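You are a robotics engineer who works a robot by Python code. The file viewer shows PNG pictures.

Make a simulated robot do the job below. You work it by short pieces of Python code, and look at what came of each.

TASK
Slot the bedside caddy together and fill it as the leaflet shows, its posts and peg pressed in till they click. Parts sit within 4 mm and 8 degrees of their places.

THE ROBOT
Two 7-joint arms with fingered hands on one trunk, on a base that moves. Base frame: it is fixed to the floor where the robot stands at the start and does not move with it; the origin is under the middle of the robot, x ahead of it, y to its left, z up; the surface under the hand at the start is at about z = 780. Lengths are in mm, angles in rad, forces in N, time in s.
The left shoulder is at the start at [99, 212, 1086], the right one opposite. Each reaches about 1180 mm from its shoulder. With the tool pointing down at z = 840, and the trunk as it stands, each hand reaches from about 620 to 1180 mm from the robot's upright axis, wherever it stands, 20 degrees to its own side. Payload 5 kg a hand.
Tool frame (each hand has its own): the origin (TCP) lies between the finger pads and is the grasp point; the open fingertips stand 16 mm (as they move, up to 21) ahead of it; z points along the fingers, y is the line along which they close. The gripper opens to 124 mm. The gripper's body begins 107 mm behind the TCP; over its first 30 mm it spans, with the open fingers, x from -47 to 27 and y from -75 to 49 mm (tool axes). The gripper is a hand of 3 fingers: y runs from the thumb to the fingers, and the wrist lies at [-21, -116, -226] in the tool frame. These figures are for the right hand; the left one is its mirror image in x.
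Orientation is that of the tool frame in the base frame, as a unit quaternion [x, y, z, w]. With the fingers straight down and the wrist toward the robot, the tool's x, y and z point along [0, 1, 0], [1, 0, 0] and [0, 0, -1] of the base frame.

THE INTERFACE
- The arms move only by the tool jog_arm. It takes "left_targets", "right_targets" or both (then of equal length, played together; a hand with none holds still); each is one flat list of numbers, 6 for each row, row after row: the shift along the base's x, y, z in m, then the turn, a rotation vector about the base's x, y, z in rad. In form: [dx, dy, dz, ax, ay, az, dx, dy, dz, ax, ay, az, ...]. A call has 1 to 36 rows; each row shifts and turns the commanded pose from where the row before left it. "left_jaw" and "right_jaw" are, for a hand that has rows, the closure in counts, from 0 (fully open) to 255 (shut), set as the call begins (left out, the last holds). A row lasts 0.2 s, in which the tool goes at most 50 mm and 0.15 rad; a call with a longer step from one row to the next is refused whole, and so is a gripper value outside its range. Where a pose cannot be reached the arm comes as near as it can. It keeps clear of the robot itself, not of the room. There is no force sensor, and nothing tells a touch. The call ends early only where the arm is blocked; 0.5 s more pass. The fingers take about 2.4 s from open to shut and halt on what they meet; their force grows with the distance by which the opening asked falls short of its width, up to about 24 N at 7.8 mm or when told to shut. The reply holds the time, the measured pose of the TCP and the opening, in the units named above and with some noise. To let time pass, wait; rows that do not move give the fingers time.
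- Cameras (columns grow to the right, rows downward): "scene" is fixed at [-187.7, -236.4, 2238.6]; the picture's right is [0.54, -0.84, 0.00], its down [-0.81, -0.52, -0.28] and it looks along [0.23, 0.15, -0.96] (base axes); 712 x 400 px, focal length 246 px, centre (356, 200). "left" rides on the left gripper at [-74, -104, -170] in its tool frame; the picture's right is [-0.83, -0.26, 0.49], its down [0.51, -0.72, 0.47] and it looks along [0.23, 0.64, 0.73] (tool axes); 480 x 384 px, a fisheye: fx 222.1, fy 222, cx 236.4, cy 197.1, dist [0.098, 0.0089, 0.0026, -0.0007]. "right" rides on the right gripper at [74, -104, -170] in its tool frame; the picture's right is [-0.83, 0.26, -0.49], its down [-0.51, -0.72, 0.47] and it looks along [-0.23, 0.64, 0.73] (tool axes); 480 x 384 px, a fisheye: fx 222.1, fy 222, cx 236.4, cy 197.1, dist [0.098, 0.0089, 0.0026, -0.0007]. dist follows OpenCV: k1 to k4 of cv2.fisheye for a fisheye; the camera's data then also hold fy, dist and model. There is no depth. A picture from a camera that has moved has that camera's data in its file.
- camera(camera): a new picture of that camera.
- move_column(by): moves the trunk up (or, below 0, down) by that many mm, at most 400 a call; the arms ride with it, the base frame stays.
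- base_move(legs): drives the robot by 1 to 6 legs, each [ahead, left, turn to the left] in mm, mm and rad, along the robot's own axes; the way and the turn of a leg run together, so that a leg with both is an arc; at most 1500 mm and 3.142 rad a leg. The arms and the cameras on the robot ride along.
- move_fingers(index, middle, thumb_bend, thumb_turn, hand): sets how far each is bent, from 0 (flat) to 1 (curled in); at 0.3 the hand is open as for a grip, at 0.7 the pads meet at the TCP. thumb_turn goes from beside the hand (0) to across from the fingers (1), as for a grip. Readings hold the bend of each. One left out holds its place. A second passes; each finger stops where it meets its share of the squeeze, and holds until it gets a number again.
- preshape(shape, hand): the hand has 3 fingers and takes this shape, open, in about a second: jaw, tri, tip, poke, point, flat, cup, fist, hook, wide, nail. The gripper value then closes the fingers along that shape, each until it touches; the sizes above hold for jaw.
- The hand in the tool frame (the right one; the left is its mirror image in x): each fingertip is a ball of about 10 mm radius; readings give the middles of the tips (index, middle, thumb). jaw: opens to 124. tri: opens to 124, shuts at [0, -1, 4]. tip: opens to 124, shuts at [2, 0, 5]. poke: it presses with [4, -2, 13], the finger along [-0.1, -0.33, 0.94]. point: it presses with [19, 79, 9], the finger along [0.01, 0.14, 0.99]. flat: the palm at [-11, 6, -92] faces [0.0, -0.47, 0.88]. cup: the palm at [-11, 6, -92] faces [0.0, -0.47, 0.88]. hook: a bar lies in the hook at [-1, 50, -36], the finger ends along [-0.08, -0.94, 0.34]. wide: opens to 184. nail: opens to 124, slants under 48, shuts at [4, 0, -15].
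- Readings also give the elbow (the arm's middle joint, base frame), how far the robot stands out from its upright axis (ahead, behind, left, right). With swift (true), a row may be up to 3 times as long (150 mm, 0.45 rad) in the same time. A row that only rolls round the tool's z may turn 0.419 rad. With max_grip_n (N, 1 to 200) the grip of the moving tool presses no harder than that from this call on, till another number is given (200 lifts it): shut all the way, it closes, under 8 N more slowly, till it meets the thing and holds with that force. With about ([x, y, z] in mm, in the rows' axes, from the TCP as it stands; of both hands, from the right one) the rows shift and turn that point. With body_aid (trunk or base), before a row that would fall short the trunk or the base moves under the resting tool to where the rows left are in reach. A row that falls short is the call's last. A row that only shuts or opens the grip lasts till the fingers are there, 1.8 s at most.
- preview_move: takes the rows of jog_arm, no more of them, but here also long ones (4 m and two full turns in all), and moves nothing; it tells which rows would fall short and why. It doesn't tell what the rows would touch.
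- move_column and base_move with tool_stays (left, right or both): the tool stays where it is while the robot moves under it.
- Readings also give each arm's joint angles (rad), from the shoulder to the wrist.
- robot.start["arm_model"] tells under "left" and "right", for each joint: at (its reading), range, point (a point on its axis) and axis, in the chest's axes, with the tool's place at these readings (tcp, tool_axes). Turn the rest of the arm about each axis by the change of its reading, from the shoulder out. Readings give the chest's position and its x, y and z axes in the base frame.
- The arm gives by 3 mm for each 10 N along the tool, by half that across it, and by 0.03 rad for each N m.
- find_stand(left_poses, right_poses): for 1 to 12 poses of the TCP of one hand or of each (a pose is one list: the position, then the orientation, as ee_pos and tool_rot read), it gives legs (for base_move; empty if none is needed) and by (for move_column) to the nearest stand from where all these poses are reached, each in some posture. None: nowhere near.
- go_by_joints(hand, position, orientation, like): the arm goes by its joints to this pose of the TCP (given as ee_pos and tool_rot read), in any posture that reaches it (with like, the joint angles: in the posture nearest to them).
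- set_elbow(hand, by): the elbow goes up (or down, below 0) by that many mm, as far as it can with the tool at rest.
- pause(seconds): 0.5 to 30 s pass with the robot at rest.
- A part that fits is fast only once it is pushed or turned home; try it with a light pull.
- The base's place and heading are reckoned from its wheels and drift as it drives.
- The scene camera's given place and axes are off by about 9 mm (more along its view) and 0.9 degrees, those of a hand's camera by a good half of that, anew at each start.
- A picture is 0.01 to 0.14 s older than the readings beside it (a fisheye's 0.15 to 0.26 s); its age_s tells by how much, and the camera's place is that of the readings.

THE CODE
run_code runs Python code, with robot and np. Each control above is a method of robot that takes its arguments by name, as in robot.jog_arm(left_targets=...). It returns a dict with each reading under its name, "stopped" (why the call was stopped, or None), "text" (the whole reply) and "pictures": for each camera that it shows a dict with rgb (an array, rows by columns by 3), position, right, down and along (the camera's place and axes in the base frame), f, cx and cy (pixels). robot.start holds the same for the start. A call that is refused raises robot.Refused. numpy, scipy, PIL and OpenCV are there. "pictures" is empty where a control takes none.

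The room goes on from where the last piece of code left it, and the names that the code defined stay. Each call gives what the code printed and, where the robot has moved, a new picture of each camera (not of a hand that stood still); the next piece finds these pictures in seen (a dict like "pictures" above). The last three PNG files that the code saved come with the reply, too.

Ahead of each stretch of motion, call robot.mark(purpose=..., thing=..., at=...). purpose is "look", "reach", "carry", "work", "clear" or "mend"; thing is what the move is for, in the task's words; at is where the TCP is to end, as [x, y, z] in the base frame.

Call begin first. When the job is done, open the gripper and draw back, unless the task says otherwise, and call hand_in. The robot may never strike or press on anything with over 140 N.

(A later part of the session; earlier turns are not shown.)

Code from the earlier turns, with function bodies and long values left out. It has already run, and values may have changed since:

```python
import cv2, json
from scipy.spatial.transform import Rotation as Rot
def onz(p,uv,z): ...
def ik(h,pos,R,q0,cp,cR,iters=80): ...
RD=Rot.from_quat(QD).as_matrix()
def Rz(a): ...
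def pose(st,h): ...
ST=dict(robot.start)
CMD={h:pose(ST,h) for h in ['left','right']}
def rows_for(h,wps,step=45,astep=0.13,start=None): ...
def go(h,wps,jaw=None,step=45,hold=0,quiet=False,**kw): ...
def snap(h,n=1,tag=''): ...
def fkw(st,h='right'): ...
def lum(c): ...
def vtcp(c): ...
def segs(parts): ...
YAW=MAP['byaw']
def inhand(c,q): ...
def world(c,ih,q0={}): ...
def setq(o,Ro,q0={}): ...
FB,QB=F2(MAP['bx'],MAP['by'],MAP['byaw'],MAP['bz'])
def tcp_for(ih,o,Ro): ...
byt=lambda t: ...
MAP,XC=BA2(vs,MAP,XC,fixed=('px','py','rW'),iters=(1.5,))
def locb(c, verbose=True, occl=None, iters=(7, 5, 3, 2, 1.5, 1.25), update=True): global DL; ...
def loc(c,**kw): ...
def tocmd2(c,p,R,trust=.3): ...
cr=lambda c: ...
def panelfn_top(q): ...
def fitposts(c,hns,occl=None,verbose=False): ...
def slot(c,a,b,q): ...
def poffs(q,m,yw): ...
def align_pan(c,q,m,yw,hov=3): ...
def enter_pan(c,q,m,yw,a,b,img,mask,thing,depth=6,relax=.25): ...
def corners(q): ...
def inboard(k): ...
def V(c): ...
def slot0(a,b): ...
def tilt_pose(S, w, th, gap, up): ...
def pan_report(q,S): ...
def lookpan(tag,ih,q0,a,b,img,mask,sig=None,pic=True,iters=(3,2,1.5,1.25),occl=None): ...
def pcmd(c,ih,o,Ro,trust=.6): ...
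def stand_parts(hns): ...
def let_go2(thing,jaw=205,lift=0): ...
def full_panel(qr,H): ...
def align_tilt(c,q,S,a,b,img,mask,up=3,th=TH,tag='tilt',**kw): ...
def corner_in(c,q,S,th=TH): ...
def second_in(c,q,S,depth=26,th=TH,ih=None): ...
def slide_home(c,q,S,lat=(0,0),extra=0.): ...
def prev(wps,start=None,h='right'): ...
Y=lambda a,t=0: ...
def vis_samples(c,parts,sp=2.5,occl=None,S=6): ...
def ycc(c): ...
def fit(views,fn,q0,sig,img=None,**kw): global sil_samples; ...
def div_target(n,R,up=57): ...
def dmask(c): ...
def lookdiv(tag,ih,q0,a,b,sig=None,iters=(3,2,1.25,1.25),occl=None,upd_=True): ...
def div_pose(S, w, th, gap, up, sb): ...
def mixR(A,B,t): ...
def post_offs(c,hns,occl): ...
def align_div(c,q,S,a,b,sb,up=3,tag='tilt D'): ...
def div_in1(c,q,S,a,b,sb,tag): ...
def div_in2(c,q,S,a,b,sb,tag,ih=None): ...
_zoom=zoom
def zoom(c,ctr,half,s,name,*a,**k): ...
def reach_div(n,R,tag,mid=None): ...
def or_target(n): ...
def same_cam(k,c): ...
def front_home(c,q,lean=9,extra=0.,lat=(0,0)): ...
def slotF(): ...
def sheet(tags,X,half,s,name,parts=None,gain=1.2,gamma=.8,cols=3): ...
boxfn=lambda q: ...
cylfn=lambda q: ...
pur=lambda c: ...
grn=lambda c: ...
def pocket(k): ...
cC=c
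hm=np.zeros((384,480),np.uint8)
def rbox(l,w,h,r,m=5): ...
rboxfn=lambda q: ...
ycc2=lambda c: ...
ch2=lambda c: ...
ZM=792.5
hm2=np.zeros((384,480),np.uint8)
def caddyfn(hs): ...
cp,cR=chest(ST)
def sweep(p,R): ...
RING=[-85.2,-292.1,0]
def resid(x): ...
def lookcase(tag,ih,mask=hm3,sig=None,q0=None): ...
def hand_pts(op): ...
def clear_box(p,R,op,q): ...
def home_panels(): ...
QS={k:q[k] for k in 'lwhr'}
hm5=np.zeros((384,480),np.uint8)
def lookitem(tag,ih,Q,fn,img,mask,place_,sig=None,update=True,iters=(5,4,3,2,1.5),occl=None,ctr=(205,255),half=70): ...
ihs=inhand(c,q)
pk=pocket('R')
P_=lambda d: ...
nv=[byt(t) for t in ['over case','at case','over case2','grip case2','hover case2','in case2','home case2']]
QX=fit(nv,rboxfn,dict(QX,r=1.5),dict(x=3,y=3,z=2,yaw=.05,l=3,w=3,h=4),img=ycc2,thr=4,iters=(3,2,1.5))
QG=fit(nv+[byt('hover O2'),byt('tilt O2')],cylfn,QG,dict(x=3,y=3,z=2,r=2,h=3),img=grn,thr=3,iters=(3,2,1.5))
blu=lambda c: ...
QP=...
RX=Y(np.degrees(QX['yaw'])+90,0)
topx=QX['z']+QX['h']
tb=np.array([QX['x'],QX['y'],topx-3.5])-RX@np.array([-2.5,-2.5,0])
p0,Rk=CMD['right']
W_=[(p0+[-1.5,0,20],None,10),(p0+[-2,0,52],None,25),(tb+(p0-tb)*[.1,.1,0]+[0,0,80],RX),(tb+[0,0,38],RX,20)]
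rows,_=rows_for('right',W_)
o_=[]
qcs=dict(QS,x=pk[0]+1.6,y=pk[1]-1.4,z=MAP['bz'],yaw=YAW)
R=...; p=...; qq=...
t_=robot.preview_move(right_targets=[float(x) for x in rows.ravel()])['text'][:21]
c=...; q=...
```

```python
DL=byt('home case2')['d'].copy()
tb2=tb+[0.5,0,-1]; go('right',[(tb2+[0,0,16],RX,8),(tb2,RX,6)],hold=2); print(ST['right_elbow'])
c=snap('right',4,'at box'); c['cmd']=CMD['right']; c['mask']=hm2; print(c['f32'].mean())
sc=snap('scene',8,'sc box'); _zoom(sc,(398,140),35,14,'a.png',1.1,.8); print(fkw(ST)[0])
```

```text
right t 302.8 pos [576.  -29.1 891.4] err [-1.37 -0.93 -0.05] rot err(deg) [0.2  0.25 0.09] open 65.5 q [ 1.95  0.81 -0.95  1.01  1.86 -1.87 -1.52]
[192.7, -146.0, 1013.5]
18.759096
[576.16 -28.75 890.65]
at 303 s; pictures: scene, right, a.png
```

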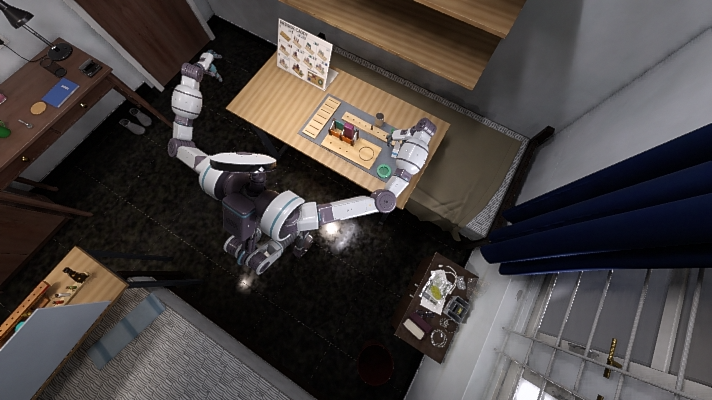

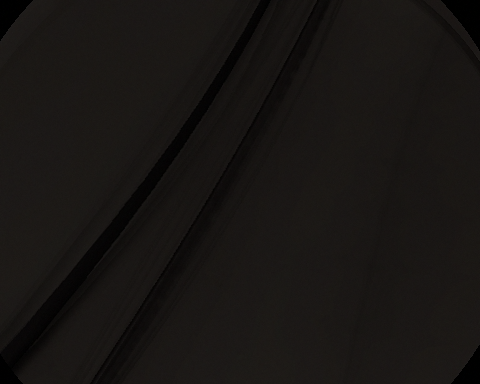

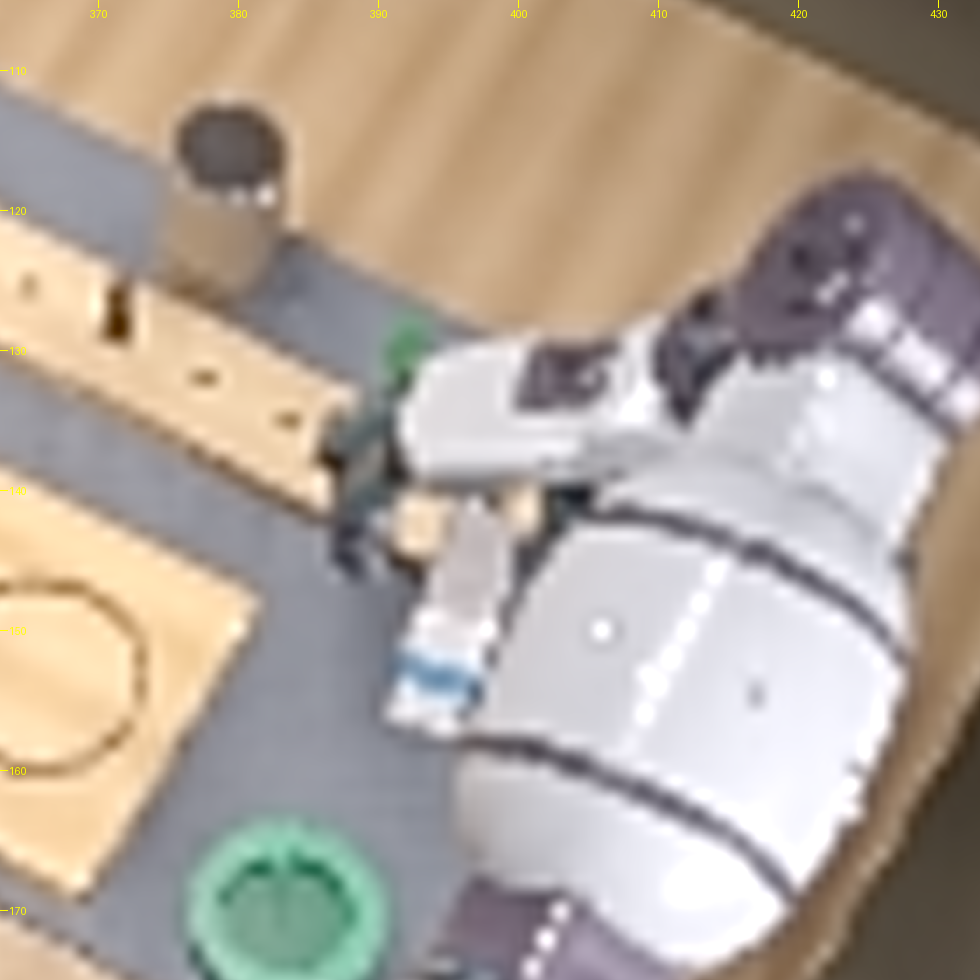

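```python
go('right',[],jaw=255,hold=1,max_grip_n=14); print(ST['right_fingertips'])
ft=np.array(ST['right_fingertips']); ym=(ft[:2,1].mean()+ft[2,1])/2
if 26<ST['right_opening']<36:
    p,R=pose(ST,'right'); QB_=dict(l=QX['w'],w=QX['l'],h=QX['h'],r=1.5)
    o=R.T@(np.array([QX['x'],QX['y'],QX['z']])-p); o[1]=ym; ihb=(o,RD.T.copy()); print(ihb)
    pk=pocket('L'); pT,RT=tcp_for(ihb,pk+[-1,0,103],Rz(YAW)); print(pT)
    robot.mark(purpose='carry',thing='box',at=list(map(float,pT-[0,0,103])))
    p0,Rk=CMD['right']
    W_=[(p0+[0,0,16],None,8),(p0+[-8,6,80],mixR(Rk,RT,.1),32),(np.array([570,70,1026.]),mixR(Rk,RT,.4),40),(np.array([575,290,1028.]),RT,40),(np.array([545,350,1026.]),RT,35),(pT+[0,0,6],RT,25),(pT,RT,6)]
    rows,_=rows_for('right',W_); t_=robot.preview_move(right_targets=[float(x) for x in rows.ravel()])['text'][:21]; print(len(rows),t_)
    p,R=p0.copy(),Rk; o_=[]
    for r_ in rows:
        p=p+r_[:3]*1000; R=Rot.from_rotvec(r_[3:]).as_matrix()@R; vv=boxfn(setq(p+R@ihb[0],R@ihb[1],QB_))[0][0][:4]
        e_=np.concatenate([np.linspace(vv[a],vv[b],12) for a,b in((0,1),(1,3),(3,2),(2,0))]); l_=np.abs((e_[:,:2]-[qcs['x'],qcs['y']])@Rz(YAW)[:2,:2])-[18,29]
        o_.append((int(np.linalg.norm(np.maximum(l_,0),axis=1).min()),int(vv[0,2]),int(vv[:,0].max())))
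    print(o_)
```

```text
right t 304.7 pos [576.1 -29.  891.4] err [-1.27 -0.83 -0.05] rot err(deg) [0.2  0.25 0.09] open 24.6 q [ 1.95  0.81 -0.95  1.01  1.86 -1.87 -1.52]
[[9.0, 20.4, 5.4], [-15.6, 21.8, 5.5], [0.2, -29.0, 4.2]]
at 305 s; pictures: scene, right
```

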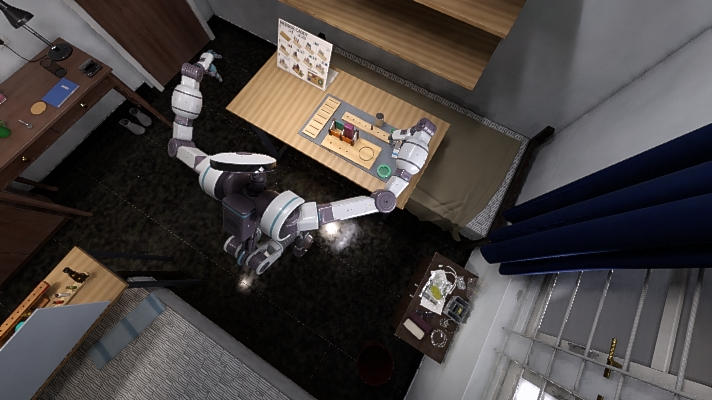

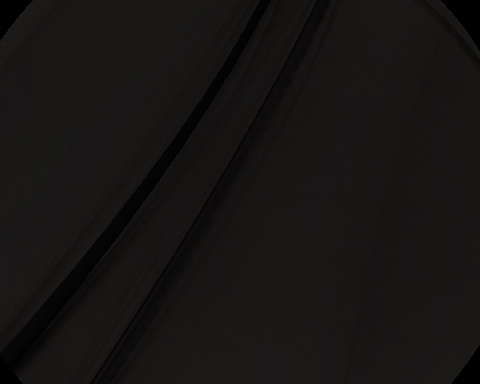

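```python
p,R=pose(ST,'right'); QB_=dict(l=QX['w'],w=QX['l'],h=QX['h'],r=1.5)
o=R.T@(np.array([QX['x'],QX['y'],QX['z']])-p); o[1]=ym; ihb=(o,RD.T.copy()); print(ihb)
pk=pocket('L'); pT,RT=tcp_for(ihb,pk+[-1,0,103],Rz(YAW)); print(pT)
p0,Rk=CMD['right']
W_=[(p0+[0,0,16],None,8),(p0+[-8,6,80],mixR(Rk,RT,.1),32),(np.array([570,70,1026.]),mixR(Rk,RT,.4),40),(np.array([578,290,1028.]),RT,40),(np.array([548,352,1026.]),RT,35),(pT+[0,0,6],RT,25),(pT,RT,6)]
rows,_=rows_for('right',W_); t_=robot.preview_move(right_targets=[float(x) for x in rows.ravel()])['text'][:21]; print(len(rows),t_)
p,R=p0.copy(),Rk; o_=[]
for r_ in rows:
    p=p+r_[:3]*1000; R=Rot.from_rotvec(r_[3:]).as_matrix()@R; vv=boxfn(setq(p+R@ihb[0],R@ihb[1],QB_))[0][0][:4]
    e_=np.concatenate([np.linspace(vv[a],vv[b],12) for a,b in((0,1),(1,3),(3,2),(2,0))]); l_=np.abs((e_[:,:2]-[qcs['x'],qcs['y']])@Rz(YAW)[:2,:2])-[18,29]
    o_.append((int(np.linalg.norm(np.maximum(l_,0),axis=1).min()),int(vv[0,2]),int(vv[:,0].max())))
print(o_)
```

```text
(array([-3.79, -3.95, 98.99]), array([[ 0.,  1.,  0.],
       [ 1.,  0.,  0.],
       [ 0.,  0., -1.]]))
[ 496.7   357.54 1015.48]
25 every row is in reach
[(263, 800, 614), (263, 808, 614), (261, 829, 610), (257, 851, 607), (254, 872, 603), (233, 883, 603), (212, 894, 604), (192, 905, 605), (172, 916, 605), (153, 927, 605), (128, 927, 605), (105, 927, 605), (84, 927, 604), (66, 927, 603), (45, 928, 602), (27, 928, 600), (29, 928, 598), (34, 928, 595), (39, 929, 592), (26, 928, 577), (21, 927, 562), (19, 925, 545), (22, 923, 528), (25, 922, 511), (25, 916, 511)]
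at 305 s; pictures: scene
```

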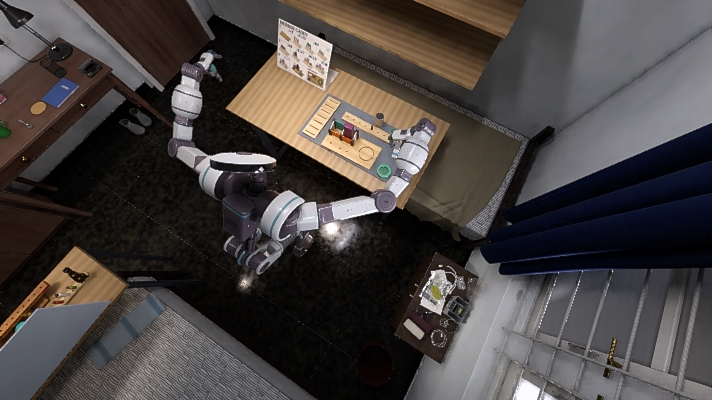

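```python
robot.mark(purpose='carry',thing='box',at=list(map(float,pT-[0,0,103])))
W_[3]=(np.array([580,295,1028.]),RT,40); W_[4]=(np.array([552,360,1026.]),RT,30)
go('right',W_,hold=2); print(ST['right_elbow'])
c,q=lookitem('hover box',ihb,QB_,rboxfn,ycc2,hm5,lambda:pocket('L'),sig=dict(x=3,y=3,z=2,yaw=.08,ax=.05,ay=.05))
```

```text
right t 310.5 pos [ 495.4  358.2 1015. ] err [-1.3   0.66 -0.48] rot err(deg) [ 0.25 -0.07 -0.05] open 24.0 q [ 2.15  0.61 -1.15  1.96  1.05 -1.71  1.14]
[259.3, -61.4, 1072.8]
loc board 102/114 rest 243/265 TCP [ 496.75  356.66 1014.92] rot [ 0.2  -0.21  3.49] | -cmd [ 0.04 -0.89 -0.56] | board moved [ 0.14 -0.34] -0.0 sd [0.11 0.1 ]
x=491.74(0.16) y=353.66(0.11) z=916.58(0.57) yaw=5.03(0.18) ax=-0.26(0.07) ay=0.60(0.17) | n [259] med [0.11]
  in hand [-3.01 -5.55 98.31] | vs place [ -2.37   0.63 103.09] yaw 1.6 [[7.9, 19.7, 6.4], [-15.6, 21.8, 5.5], [-0.4, -28.3, 4.5]]
at 311 s; pictures: scene, right, a.png
```

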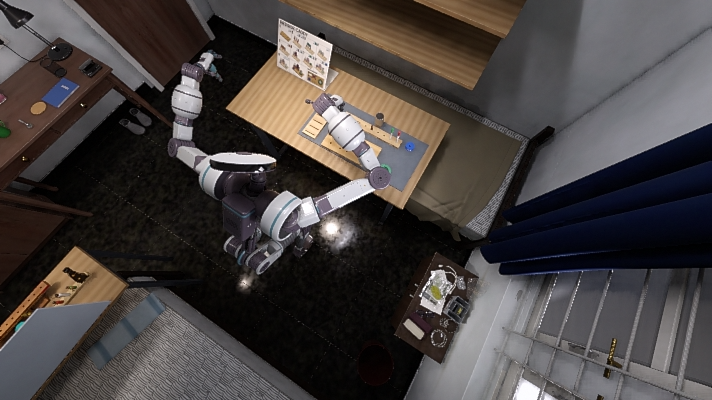

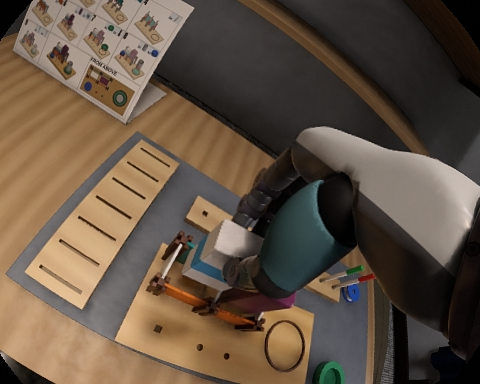

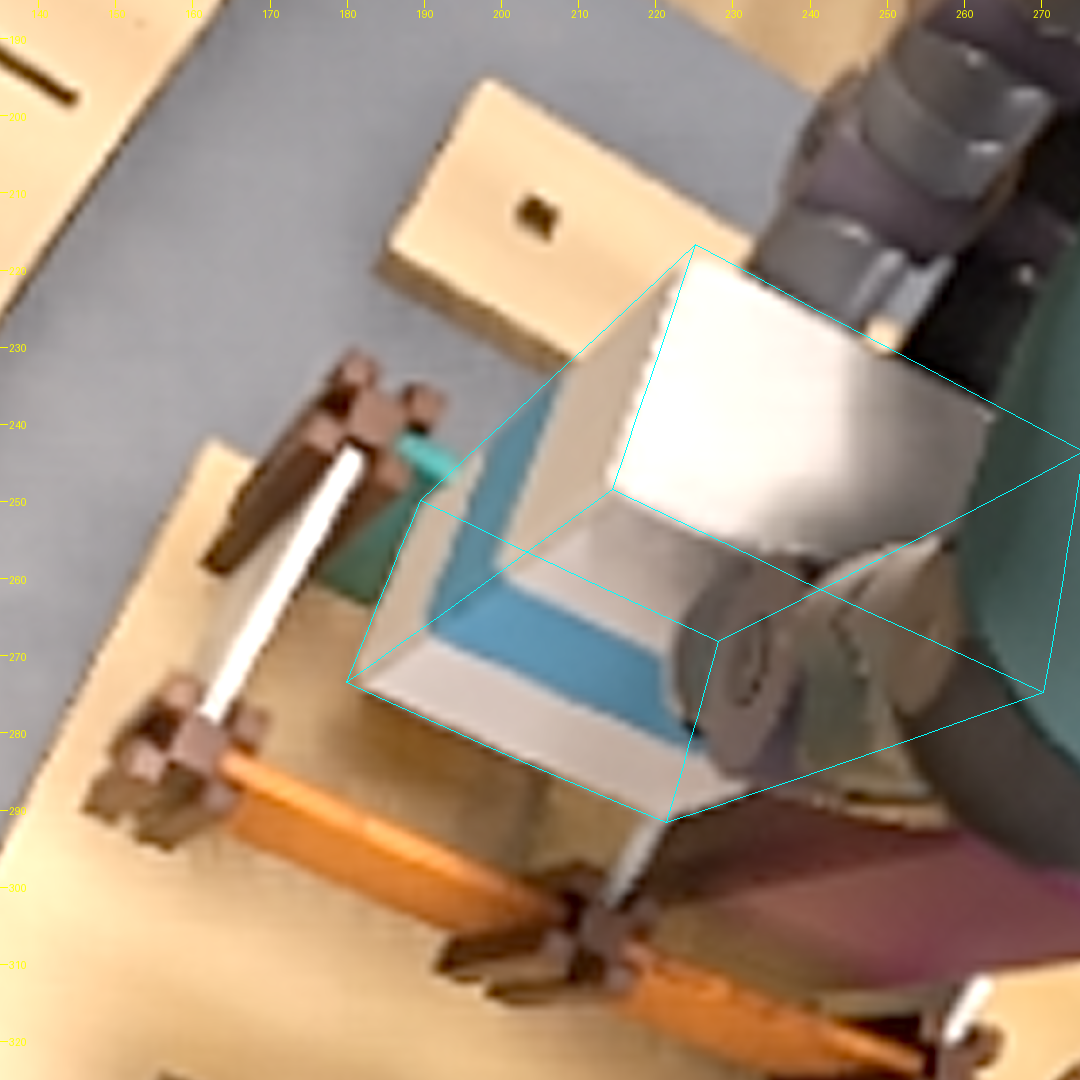

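```python
ihb=inhand(c,q); pk=pocket('L'); P_=lambda d:pcmd(c,ihb,pk+Rz(YAW)@np.array(d,float),Rz(YAW),trust=.8)
go('right',[(*P_([-3,0,94]),4.5),(*P_([-2.5,0,82]),4),(*P_([0,0,66]),5.5)],hold=1); print(ST['right_elbow'])
c,q=lookitem('in box',ihb,QB_,rboxfn,ycc2,hm5,lambda:pocket('L'),occl=stand_parts(['h21','h22','h11']),iters=(3,2,1.5))
```

```text
right t 313.0 pos [495.5 356.5 977.6] err [-2.74  0.2  -0.8 ] rot err(deg) [ 0.41 -0.2   0.24] open 24.0 q [ 2.09  0.63 -1.18  1.99  0.99 -1.68  1.18]
[256.1, -68.0, 1053.3]
loc board 96/105 rest 235/258 TCP [497.86 355.76 977.03] rot [ 0.62 -0.84  2.15] | -cmd [-0.37 -0.53 -1.37] | board moved [ 0.07 -0.01] 0.02 sd [0.11 0.09]
x=493.80(0.12) y=353.65(0.08) z=878.78(0.38) yaw=3.66(0.17) ax=0.17(0.07) ay=0.07(0.13) | n [270] med [0.13]
  in hand [-3.   -5.59 98.15] | vs place [-0.33  0.49 65.29] yaw 0.2 [[7.9, 19.7, 6.4], [-15.6, 21.8, 5.5], [-0.4, -28.3, 4.5]]
at 313 s; pictures: scene, right, a.png
```

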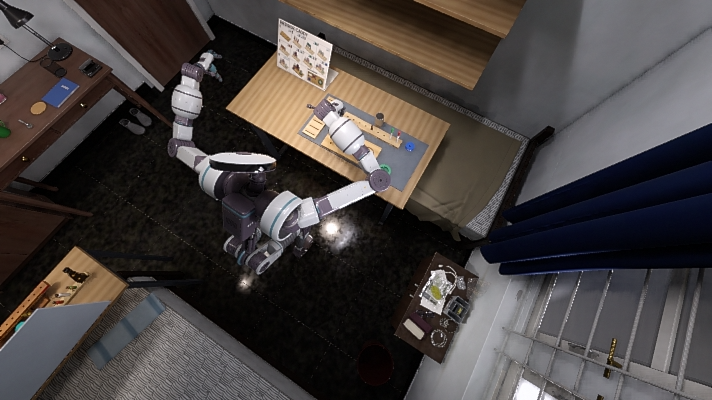

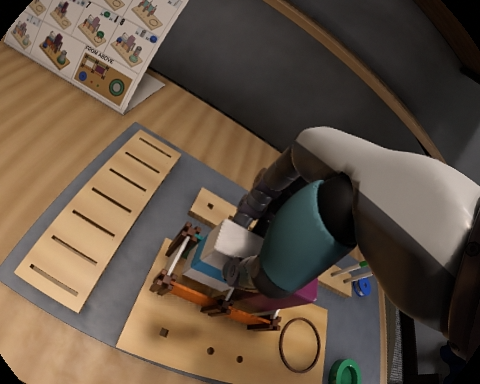

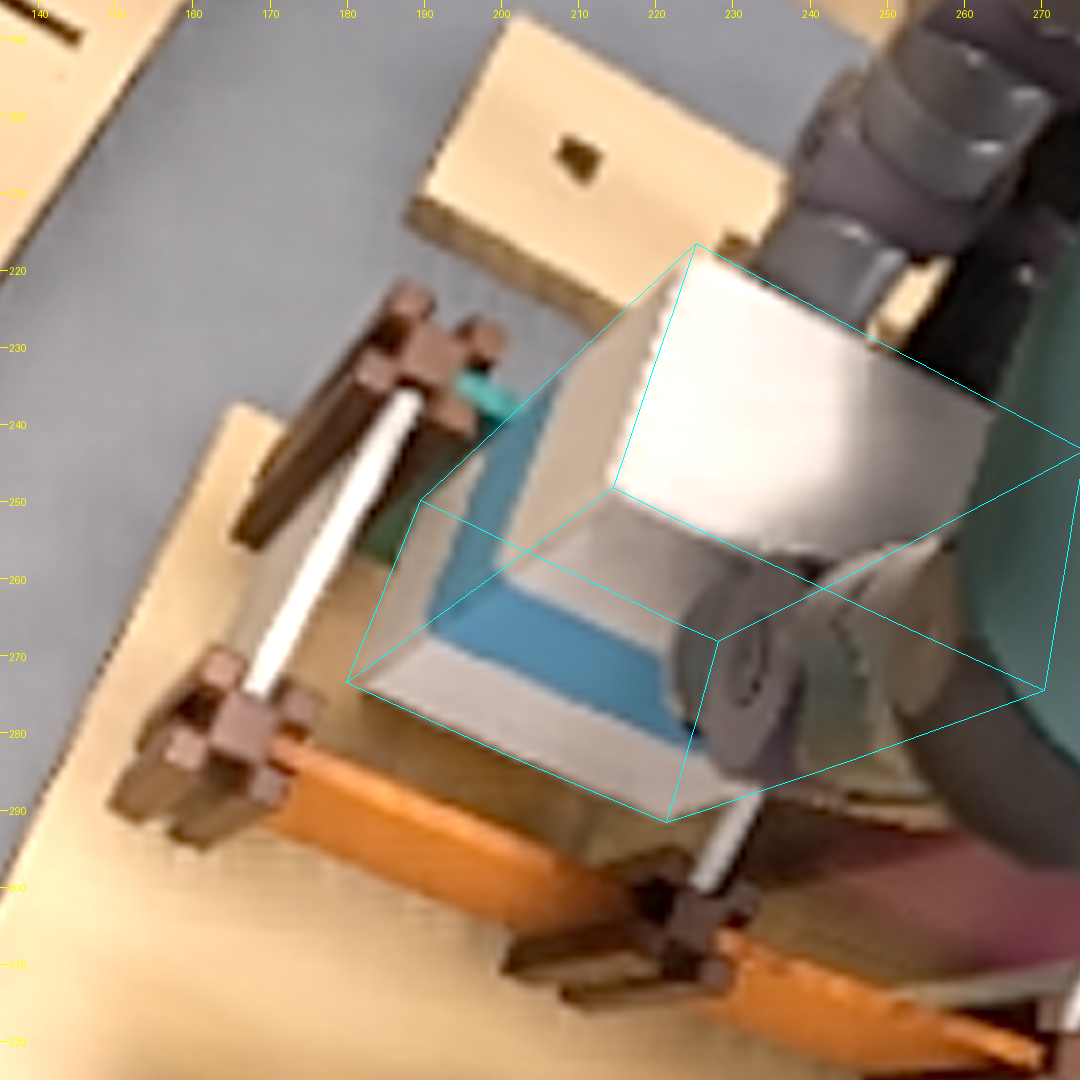

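```python
P_=lambda d:pcmd(c,ihb,pk+Rz(YAW)@np.array(d,float),Rz(YAW),trust=.6)
go('right',[(*P_([.8,0,54]),4),(*P_([0,0,12]),11),(*P_([-.5,0,4]),4)],hold=1)
c=snap('right',6,'home box'); c['cmd']=CMD['right']; c['mask']=hm5; locb(c,iters=(4,3,2,1.5,1.25),update=False)
q=world(c,ihb,QB_); print(Rz(-YAW)@(np.array([q['x'],q['y'],q['z']])-pocket('L')),np.degrees([q['yaw']-YAW,q['ax'],q['ay']]),ST['right_fingertips'])
zoom(V(c),(215,245),60,9,'a.png',1.2,.8,segs=segs(boxfn(q)))
```

```text
right t 315.3 pos [496.3 355.5 916. ] err [-1.77 -0.36 -0.83] rot err(deg) [ 0.04 -0.46 -0.02] open 24.0 q [ 2.03  0.65 -1.23  2.02  0.9  -1.63  1.22]
loc board 89/93 rest 201/226 TCP [498.03 355.47 918.07] rot [ 0.19 -1.11  1.63] | -cmd [-0.04 -0.39  1.24] | board moved [-0.05  0.09] -0.01 sd [0.13 0.09]
[ 0.27 -0.54  6.17] [-0.3  -0.23 -0.29] [[7.9, 19.7, 6.4], [-15.6, 21.8, 5.5], [-0.4, -28.3, 4.5]]
at 315 s; pictures: scene, right, a.png
```

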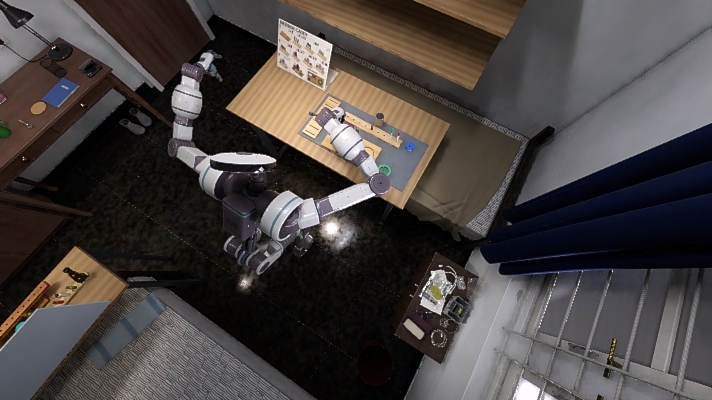

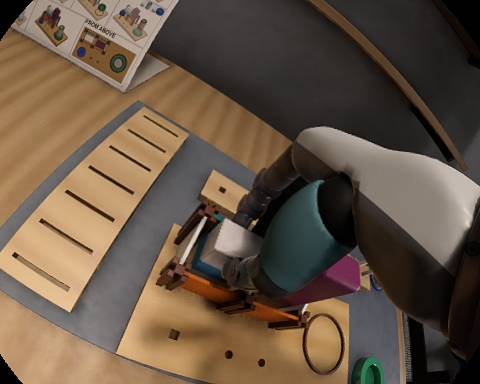

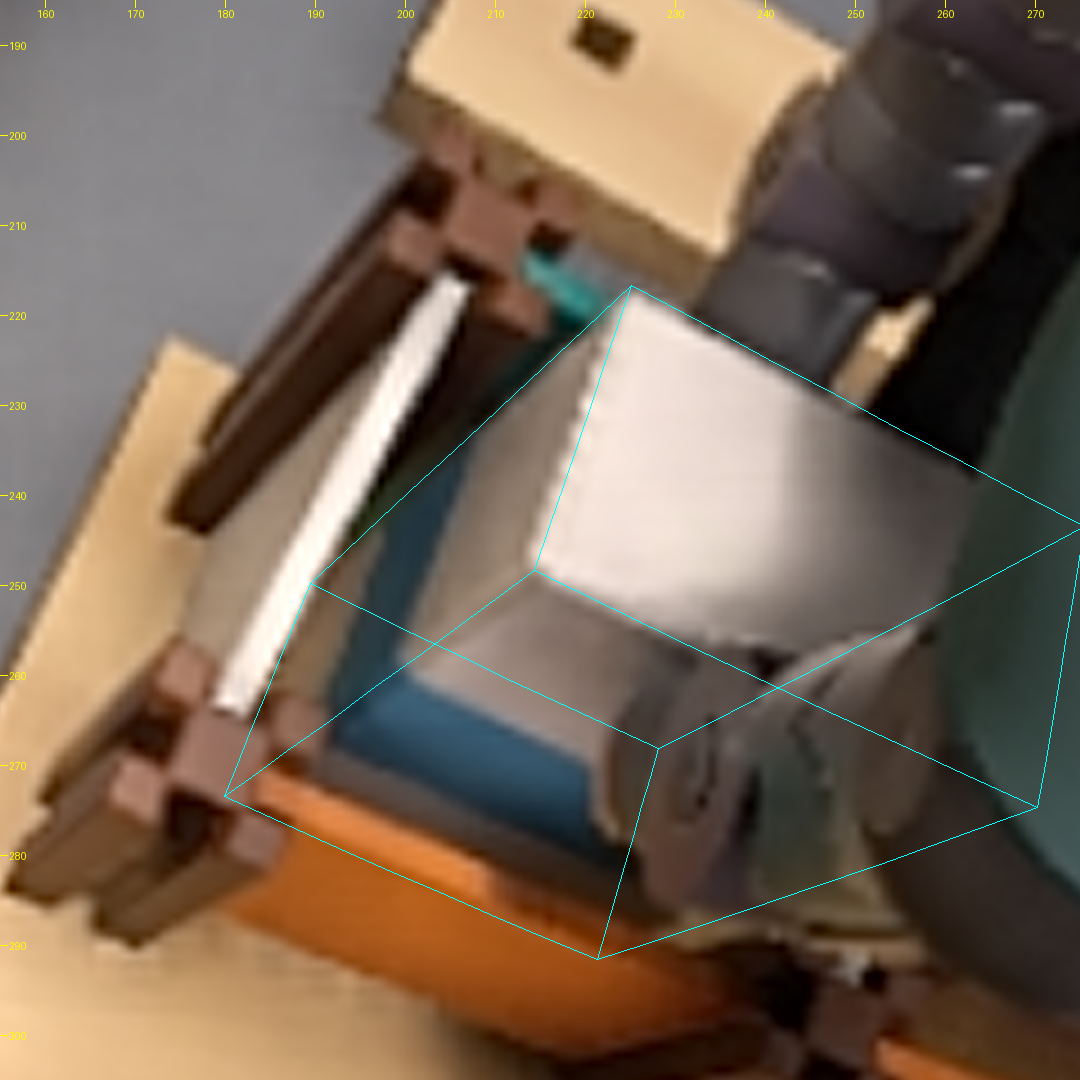

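```python
p0,Rk=CMD['right']; go('right',[(p0-[0,0,3.2],None,1.6)],hold=1,quiet=True)
let_go2('box',140)
p0,Rk=CMD['right']; RCo=Y(0,0); tcx=np.array([QG['x'],QG['y'],QG['z']+18.7])-RCo@np.array([-3.5,-2.5,0])
robot.mark(purpose='reach',thing='coaster',at=list(map(float,tcx)))
go('right',[(p0+[-1,0,18],None,9),(p0+[-3,2,50],None,32)],quiet=True)
go('right',[(p0+[-8,-4,88],None,38),(np.array([470,215,1000.]),RCo,45),(tcx+[3,25,90],RCo,45),(tcx+[0,0,45],RCo,25)],jaw=15,hold=2); print(ST['right_elbow'],ST['right_fingertips'])
c=snap('right',6,'over coaster'); c['cmd']=CMD['right']
hm6=np.zeros((384,480),np.uint8); cv2.fillPoly(hm6,[np.array([(238,188),(268,152),(298,135),(320,122),(480,150),(480,370),(420,335),(355,255),(335,275),(302,315),(262,335),(220,335),(200,318),(202,298),(245,285),(256,245),(268,215),(250,208)],np.int32)],1)
c['mask']=hm6; loc(c)
q=fit([c],cylfn,QG,dict(x=3,y=3,r=.3),img=grn,thr=3,iters=(4,3,2,1.5))
zoom(V(c),(205,225),130,4.2,'a.png',1.2,.8,segs=segs(cylfn(q)))
```

```text
right t 322.6 pos [433.4 -30.4 854.6] err [ 1.21  2.   -1.91] rot err(deg) [ 0.16 -0.32  0.  ] open 115.0 q [ 1.73  1.44 -1.08  2.09  1.11 -1.11  0.73]
[-57.2, -291.1, 1058.6] [[8.8, 68.2, 5.2], [-15.3, 66.6, 5.8], [-0.9, -68.9, 2.5]]
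loc board 66/78 rest 178/191 TCP [434.36 -31.16 855.87] rot [ 0.11 -0.22  0.13] | -cmd [ 2.17  1.25 -0.64] | board moved [0.62 0.39] 0.02 sd [0.13 0.17]
x=430.28(0.07) y=-35.08(0.11) r=43.99(0.08) | n [82] med [0.08]
at 323 s; pictures: scene, right, a.png
```

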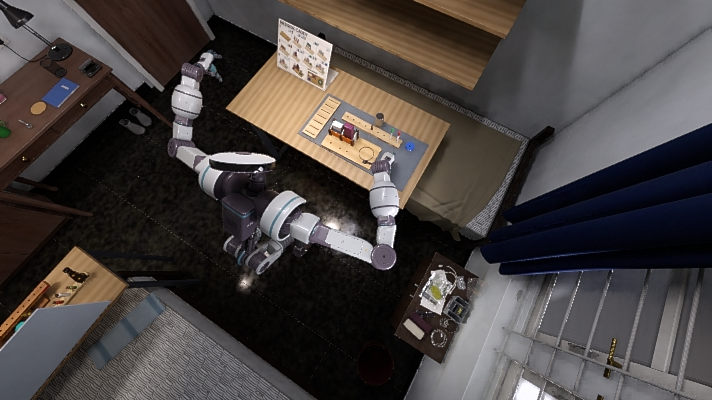

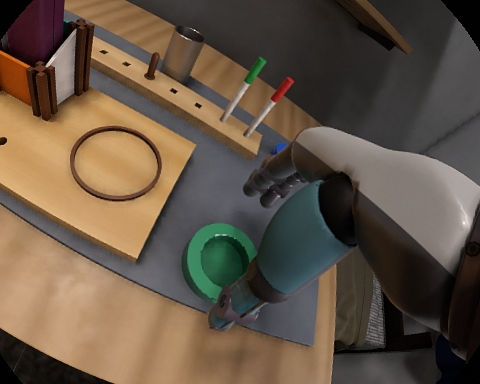

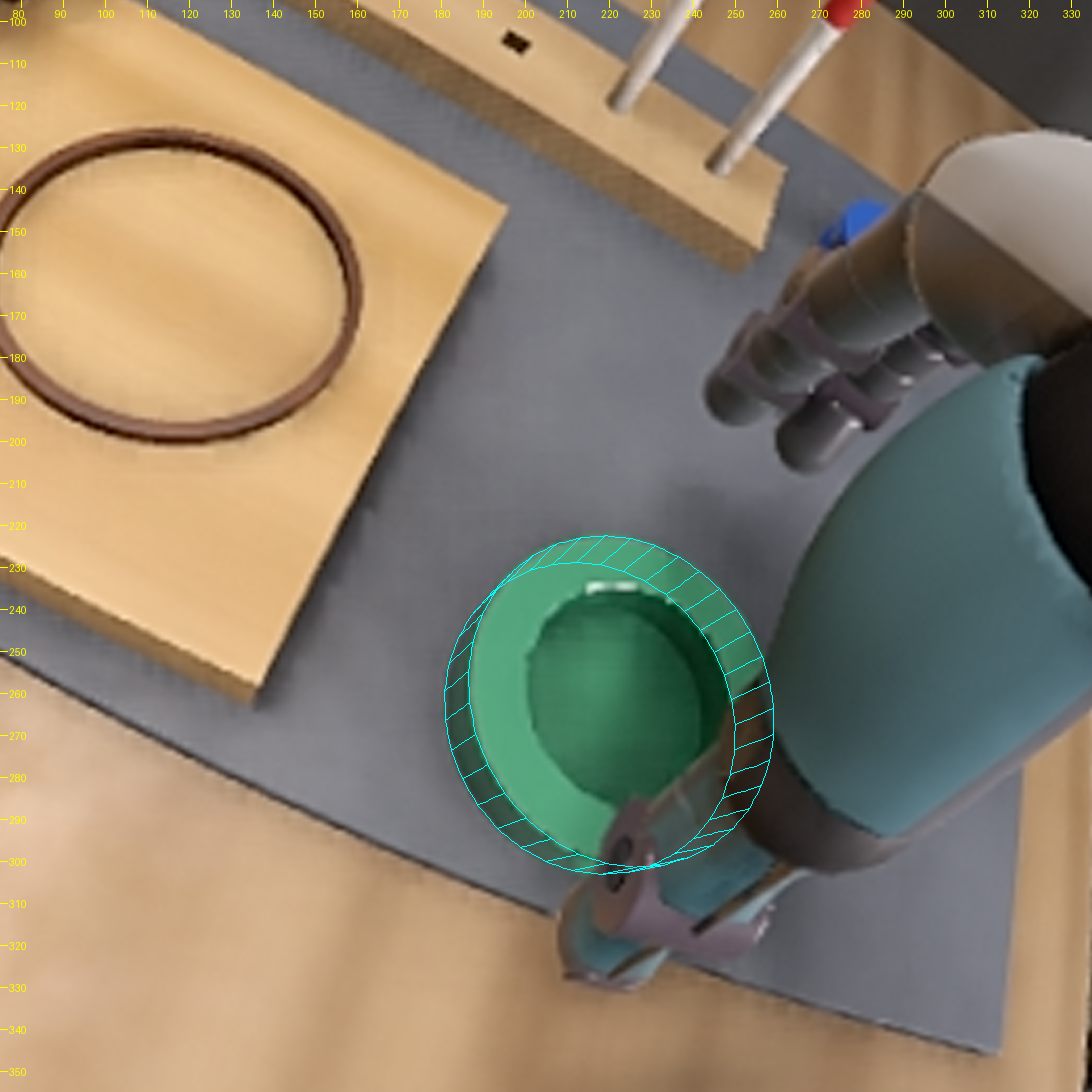

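```python
QG=dict(q); cO=c; locb(c,verbose=False,update=True)
tcx=np.array([QG['x'],QG['y'],QG['z']+18.9])-RCo@np.array([-3.3,-3,0]); pc,Rk=tocmd2(c,tcx,RCo,trust=.8)
go('right',[(pc+[0,0,26],Rk,18),(pc+[0,0,6],Rk,10),(pc,Rk,6)],hold=2)
c=snap('right',6,'at coaster'); c['cmd']=CMD['right']; c['mask']=hm6; loc(c); print(vtcp(c)[0]-tcx)
q=fit([c,cO],cylfn,QG,dict(x=3,y=3,z=2,r=1,h=2),img=grn,thr=3,iters=(3,2,1.5))
zoom(V(c),(235,255),90,6,'a.png',1.2,.8,segs=segs(cylfn(q)))
```

```text
right t 324.1 pos [432.3 -32.9 811. ] err [ 0.67 -0.1  -1.28] rot err(deg) [ 0.28 -0.55  0.13] open 115.0 q [ 1.66  1.44 -1.11  2.09  1.04 -1.03  0.76]
loc board 63/67 rest 167/189 TCP [432.52 -33.59 810.8 ] rot [ 0.09 -0.32  0.15] | -cmd [ 0.89 -0.8  -1.49] | board moved [-0.13 -0.17] 0.11 sd [0.13 0.15]
[-0.76 -1.82 -0.91]
x=429.70(0.34) y=-34.82(0.26) z=794.38(0.75) r=43.85(0.19) h=19.75(0.47) | n [62, 82] med [0.09, 0.11]
at 324 s; pictures: scene, right, a.png
```

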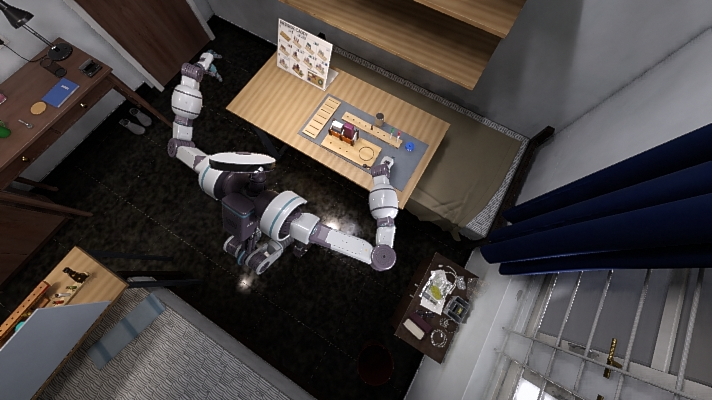

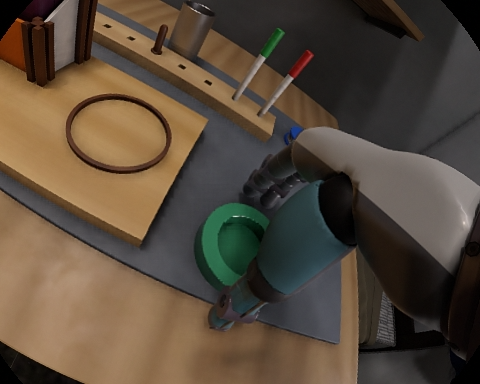

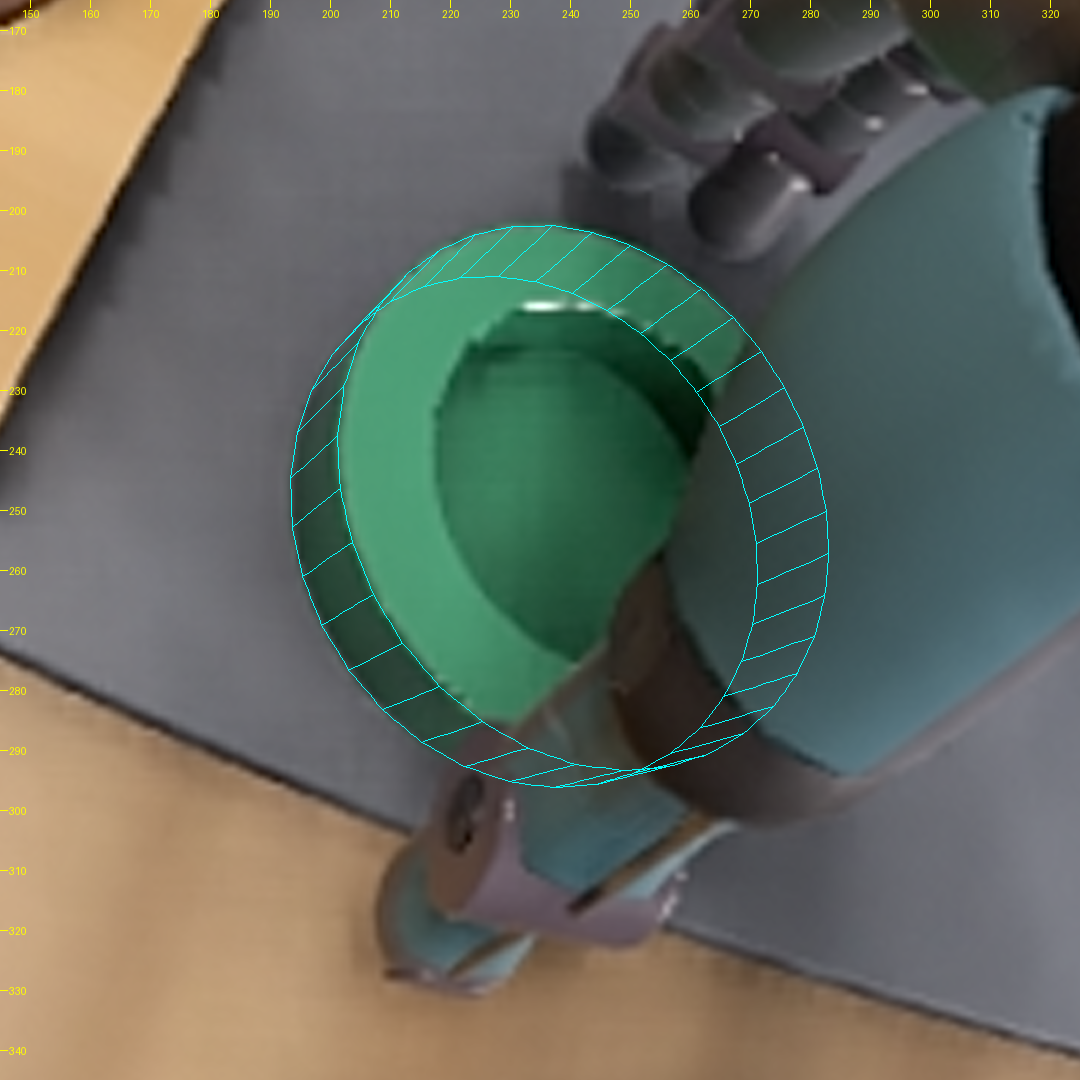

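```python
QG=dict(QG,x=430.1,y=-35.0,z=793.3,h=20.2,r=43.9)
go('right',[(CMD['right'][0]+[.5,1.5,1.3],None)],jaw=255,max_grip_n=14,quiet=True)
go('right',[],jaw=255,hold=1); print(ST['right_fingertips'])
c=snap('right',6,'grip coaster'); c['cmd']=CMD['right']
hm7=np.zeros((384,480),np.uint8); cv2.fillPoly(hm7,[np.array([(238,192),(268,152),(298,135),(320,122),(480,150),(480,370),(420,335),(355,255),(335,275),(302,312),(262,328),(220,328),(204,312),(206,292),(243,268),(254,245),(268,218),(250,208)],np.int32)],1)
c['mask']=hm7; loc(c)
q=fit([c],cylfn,QG,dict(x=3,y=3),img=grn,thr=3,iters=(5,4,3,2,1.5)); ihk=inhand(c,dict(q,yaw=0)); print(ihk)
zoom(V(c),(235,255),90,6,'a.png',1.2,.8,segs=segs(cylfn(q)))
```

```text
right t 325.5 pos [432.6 -31.  813.1] err [ 0.47  0.3  -0.48] rot err(deg) [ 0.28 -0.55  0.13] open 83.0 q [ 1.66  1.44 -1.11  2.09  1.04 -1.04  0.77]
[[9.5, 48.9, 4.0], [-15.0, 49.7, 4.7], [-0.7, -55.1, 3.4]]
loc board 64/70 rest 164/187 TCP [432.17 -31.45 812.76] rot [ 0.11 -0.32  0.17] | -cmd [ 0.05 -0.15 -0.83] | board moved [-0.04 -0.22] 0.05 sd [0.13 0.15]
x=431.18(0.08) y=-35.21(0.06) | n [61] med [0.09]
(array([-3.8 , -1.11, 19.44]), array([[-0.  ,  1.  ,  0.  ],
       [ 1.  ,  0.  ,  0.01],
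       [ 0.01,  0.  , -1.  ]]))
at 325 s; pictures: scene, right, a.png
```

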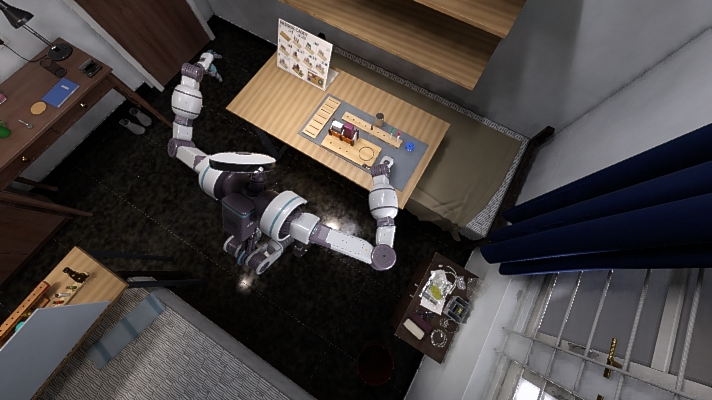

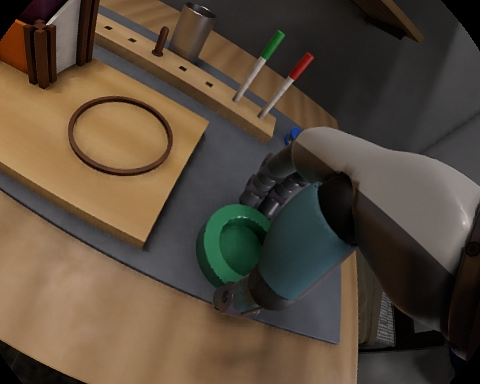

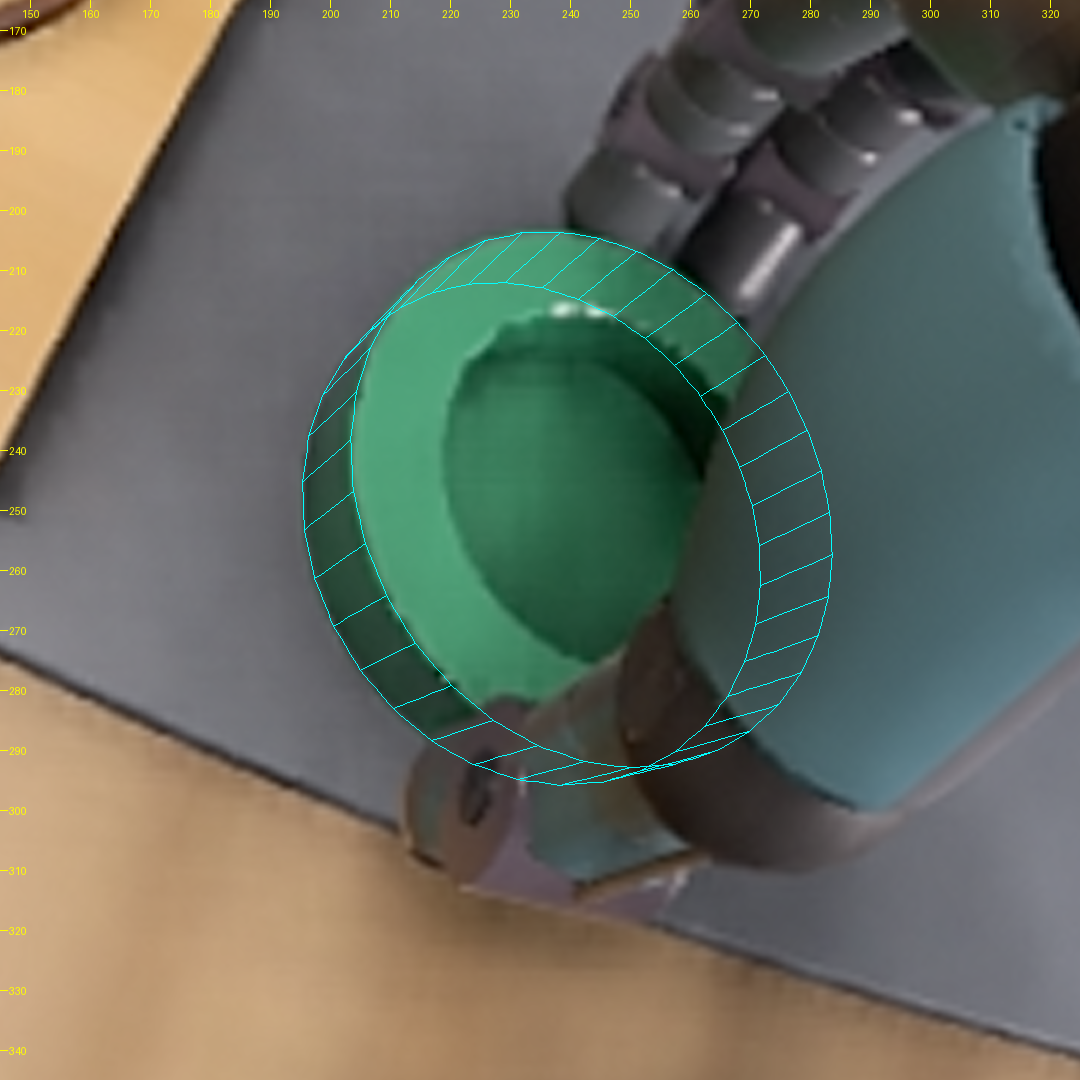

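```python
rc=FB(RING); 
for k in (cO,c):
    qr=fit([k],cylfn,dict(x=rc[0],y=rc[1],z=rc[2],r=49,h=4),dict(x=2,y=2,r=1,h=1),img=lum,thr=4,iters=(2,1.5,1.25)); print(QB.T@(np.array([qr['x'],qr['y'],qr['z']])-FB([0,0,0])))
pT,RT=tcp_for(ihk,rc+[0,0,11],np.eye(3)); pc,Rc_=tocmd2(c,pT,RT,trust=.5)
robot.mark(purpose='carry',thing='coaster',at=list(map(float,pT-[0,0,11])))
p0,Rk=CMD['right']
go('right',[(p0+[0,0,14],None,7),(p0+[3,12,52],None,20),(pc+[-4,-16,20],Rc_,35),(pc,Rc_,10)],hold=2)
QK_=dict(r=QG['r'],h=QG['h'])
c,q=lookitem('hover coaster',ihk,QK_,cylfn,grn,hm7,lambda:FB(RING),sig=dict(x=2,y=2,z=.5,ax=.04,ay=.04),ctr=(230,255),half=80)
```

```text
x=469.84(0.13) y=121.25(0.08) r=49.83(0.09) h=4.30(0.26) | n [126] med [0.08]
[ -84.72 -291.61    0.  ]
x=469.80(0.12) y=120.96(0.07) r=49.70(0.09) h=4.63(0.20) | n [121] med [0.09]
[ -84.79 -291.9     0.  ]
right t 328.2 pos [470.9 124.1 843.3] err [ 0.33 -0.42 -1.21] rot err(deg) [-0.05 -0.22  0.13] open 79.3 q [ 1.82  1.12 -1.16  2.13  0.94 -1.35  0.99]
loc board 55/71 rest 96/125 TCP [470.72 124.86 844.11] rot [-0.15 -0.18  0.15] | -cmd [ 0.15  0.34 -0.4 ] | board moved [-1.08 -0.24] -0.03 sd [0.07 0.17]
x=469.32(0.35) y=121.63(0.20) z=824.51(0.46) ax=1.55(0.65) ay=1.21(0.56) | n [60] med [0.13]
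  in hand [-3.17 -1.47 19.61] | vs place [ 1.13  1.09 11.02] yaw -3.5 [[9.2, 48.3, 5.4], [-15.4, 48.9, 4.8], [-0.6, -50.7, 4.3]]
at 328 s; pictures: scene, right, a.png
```

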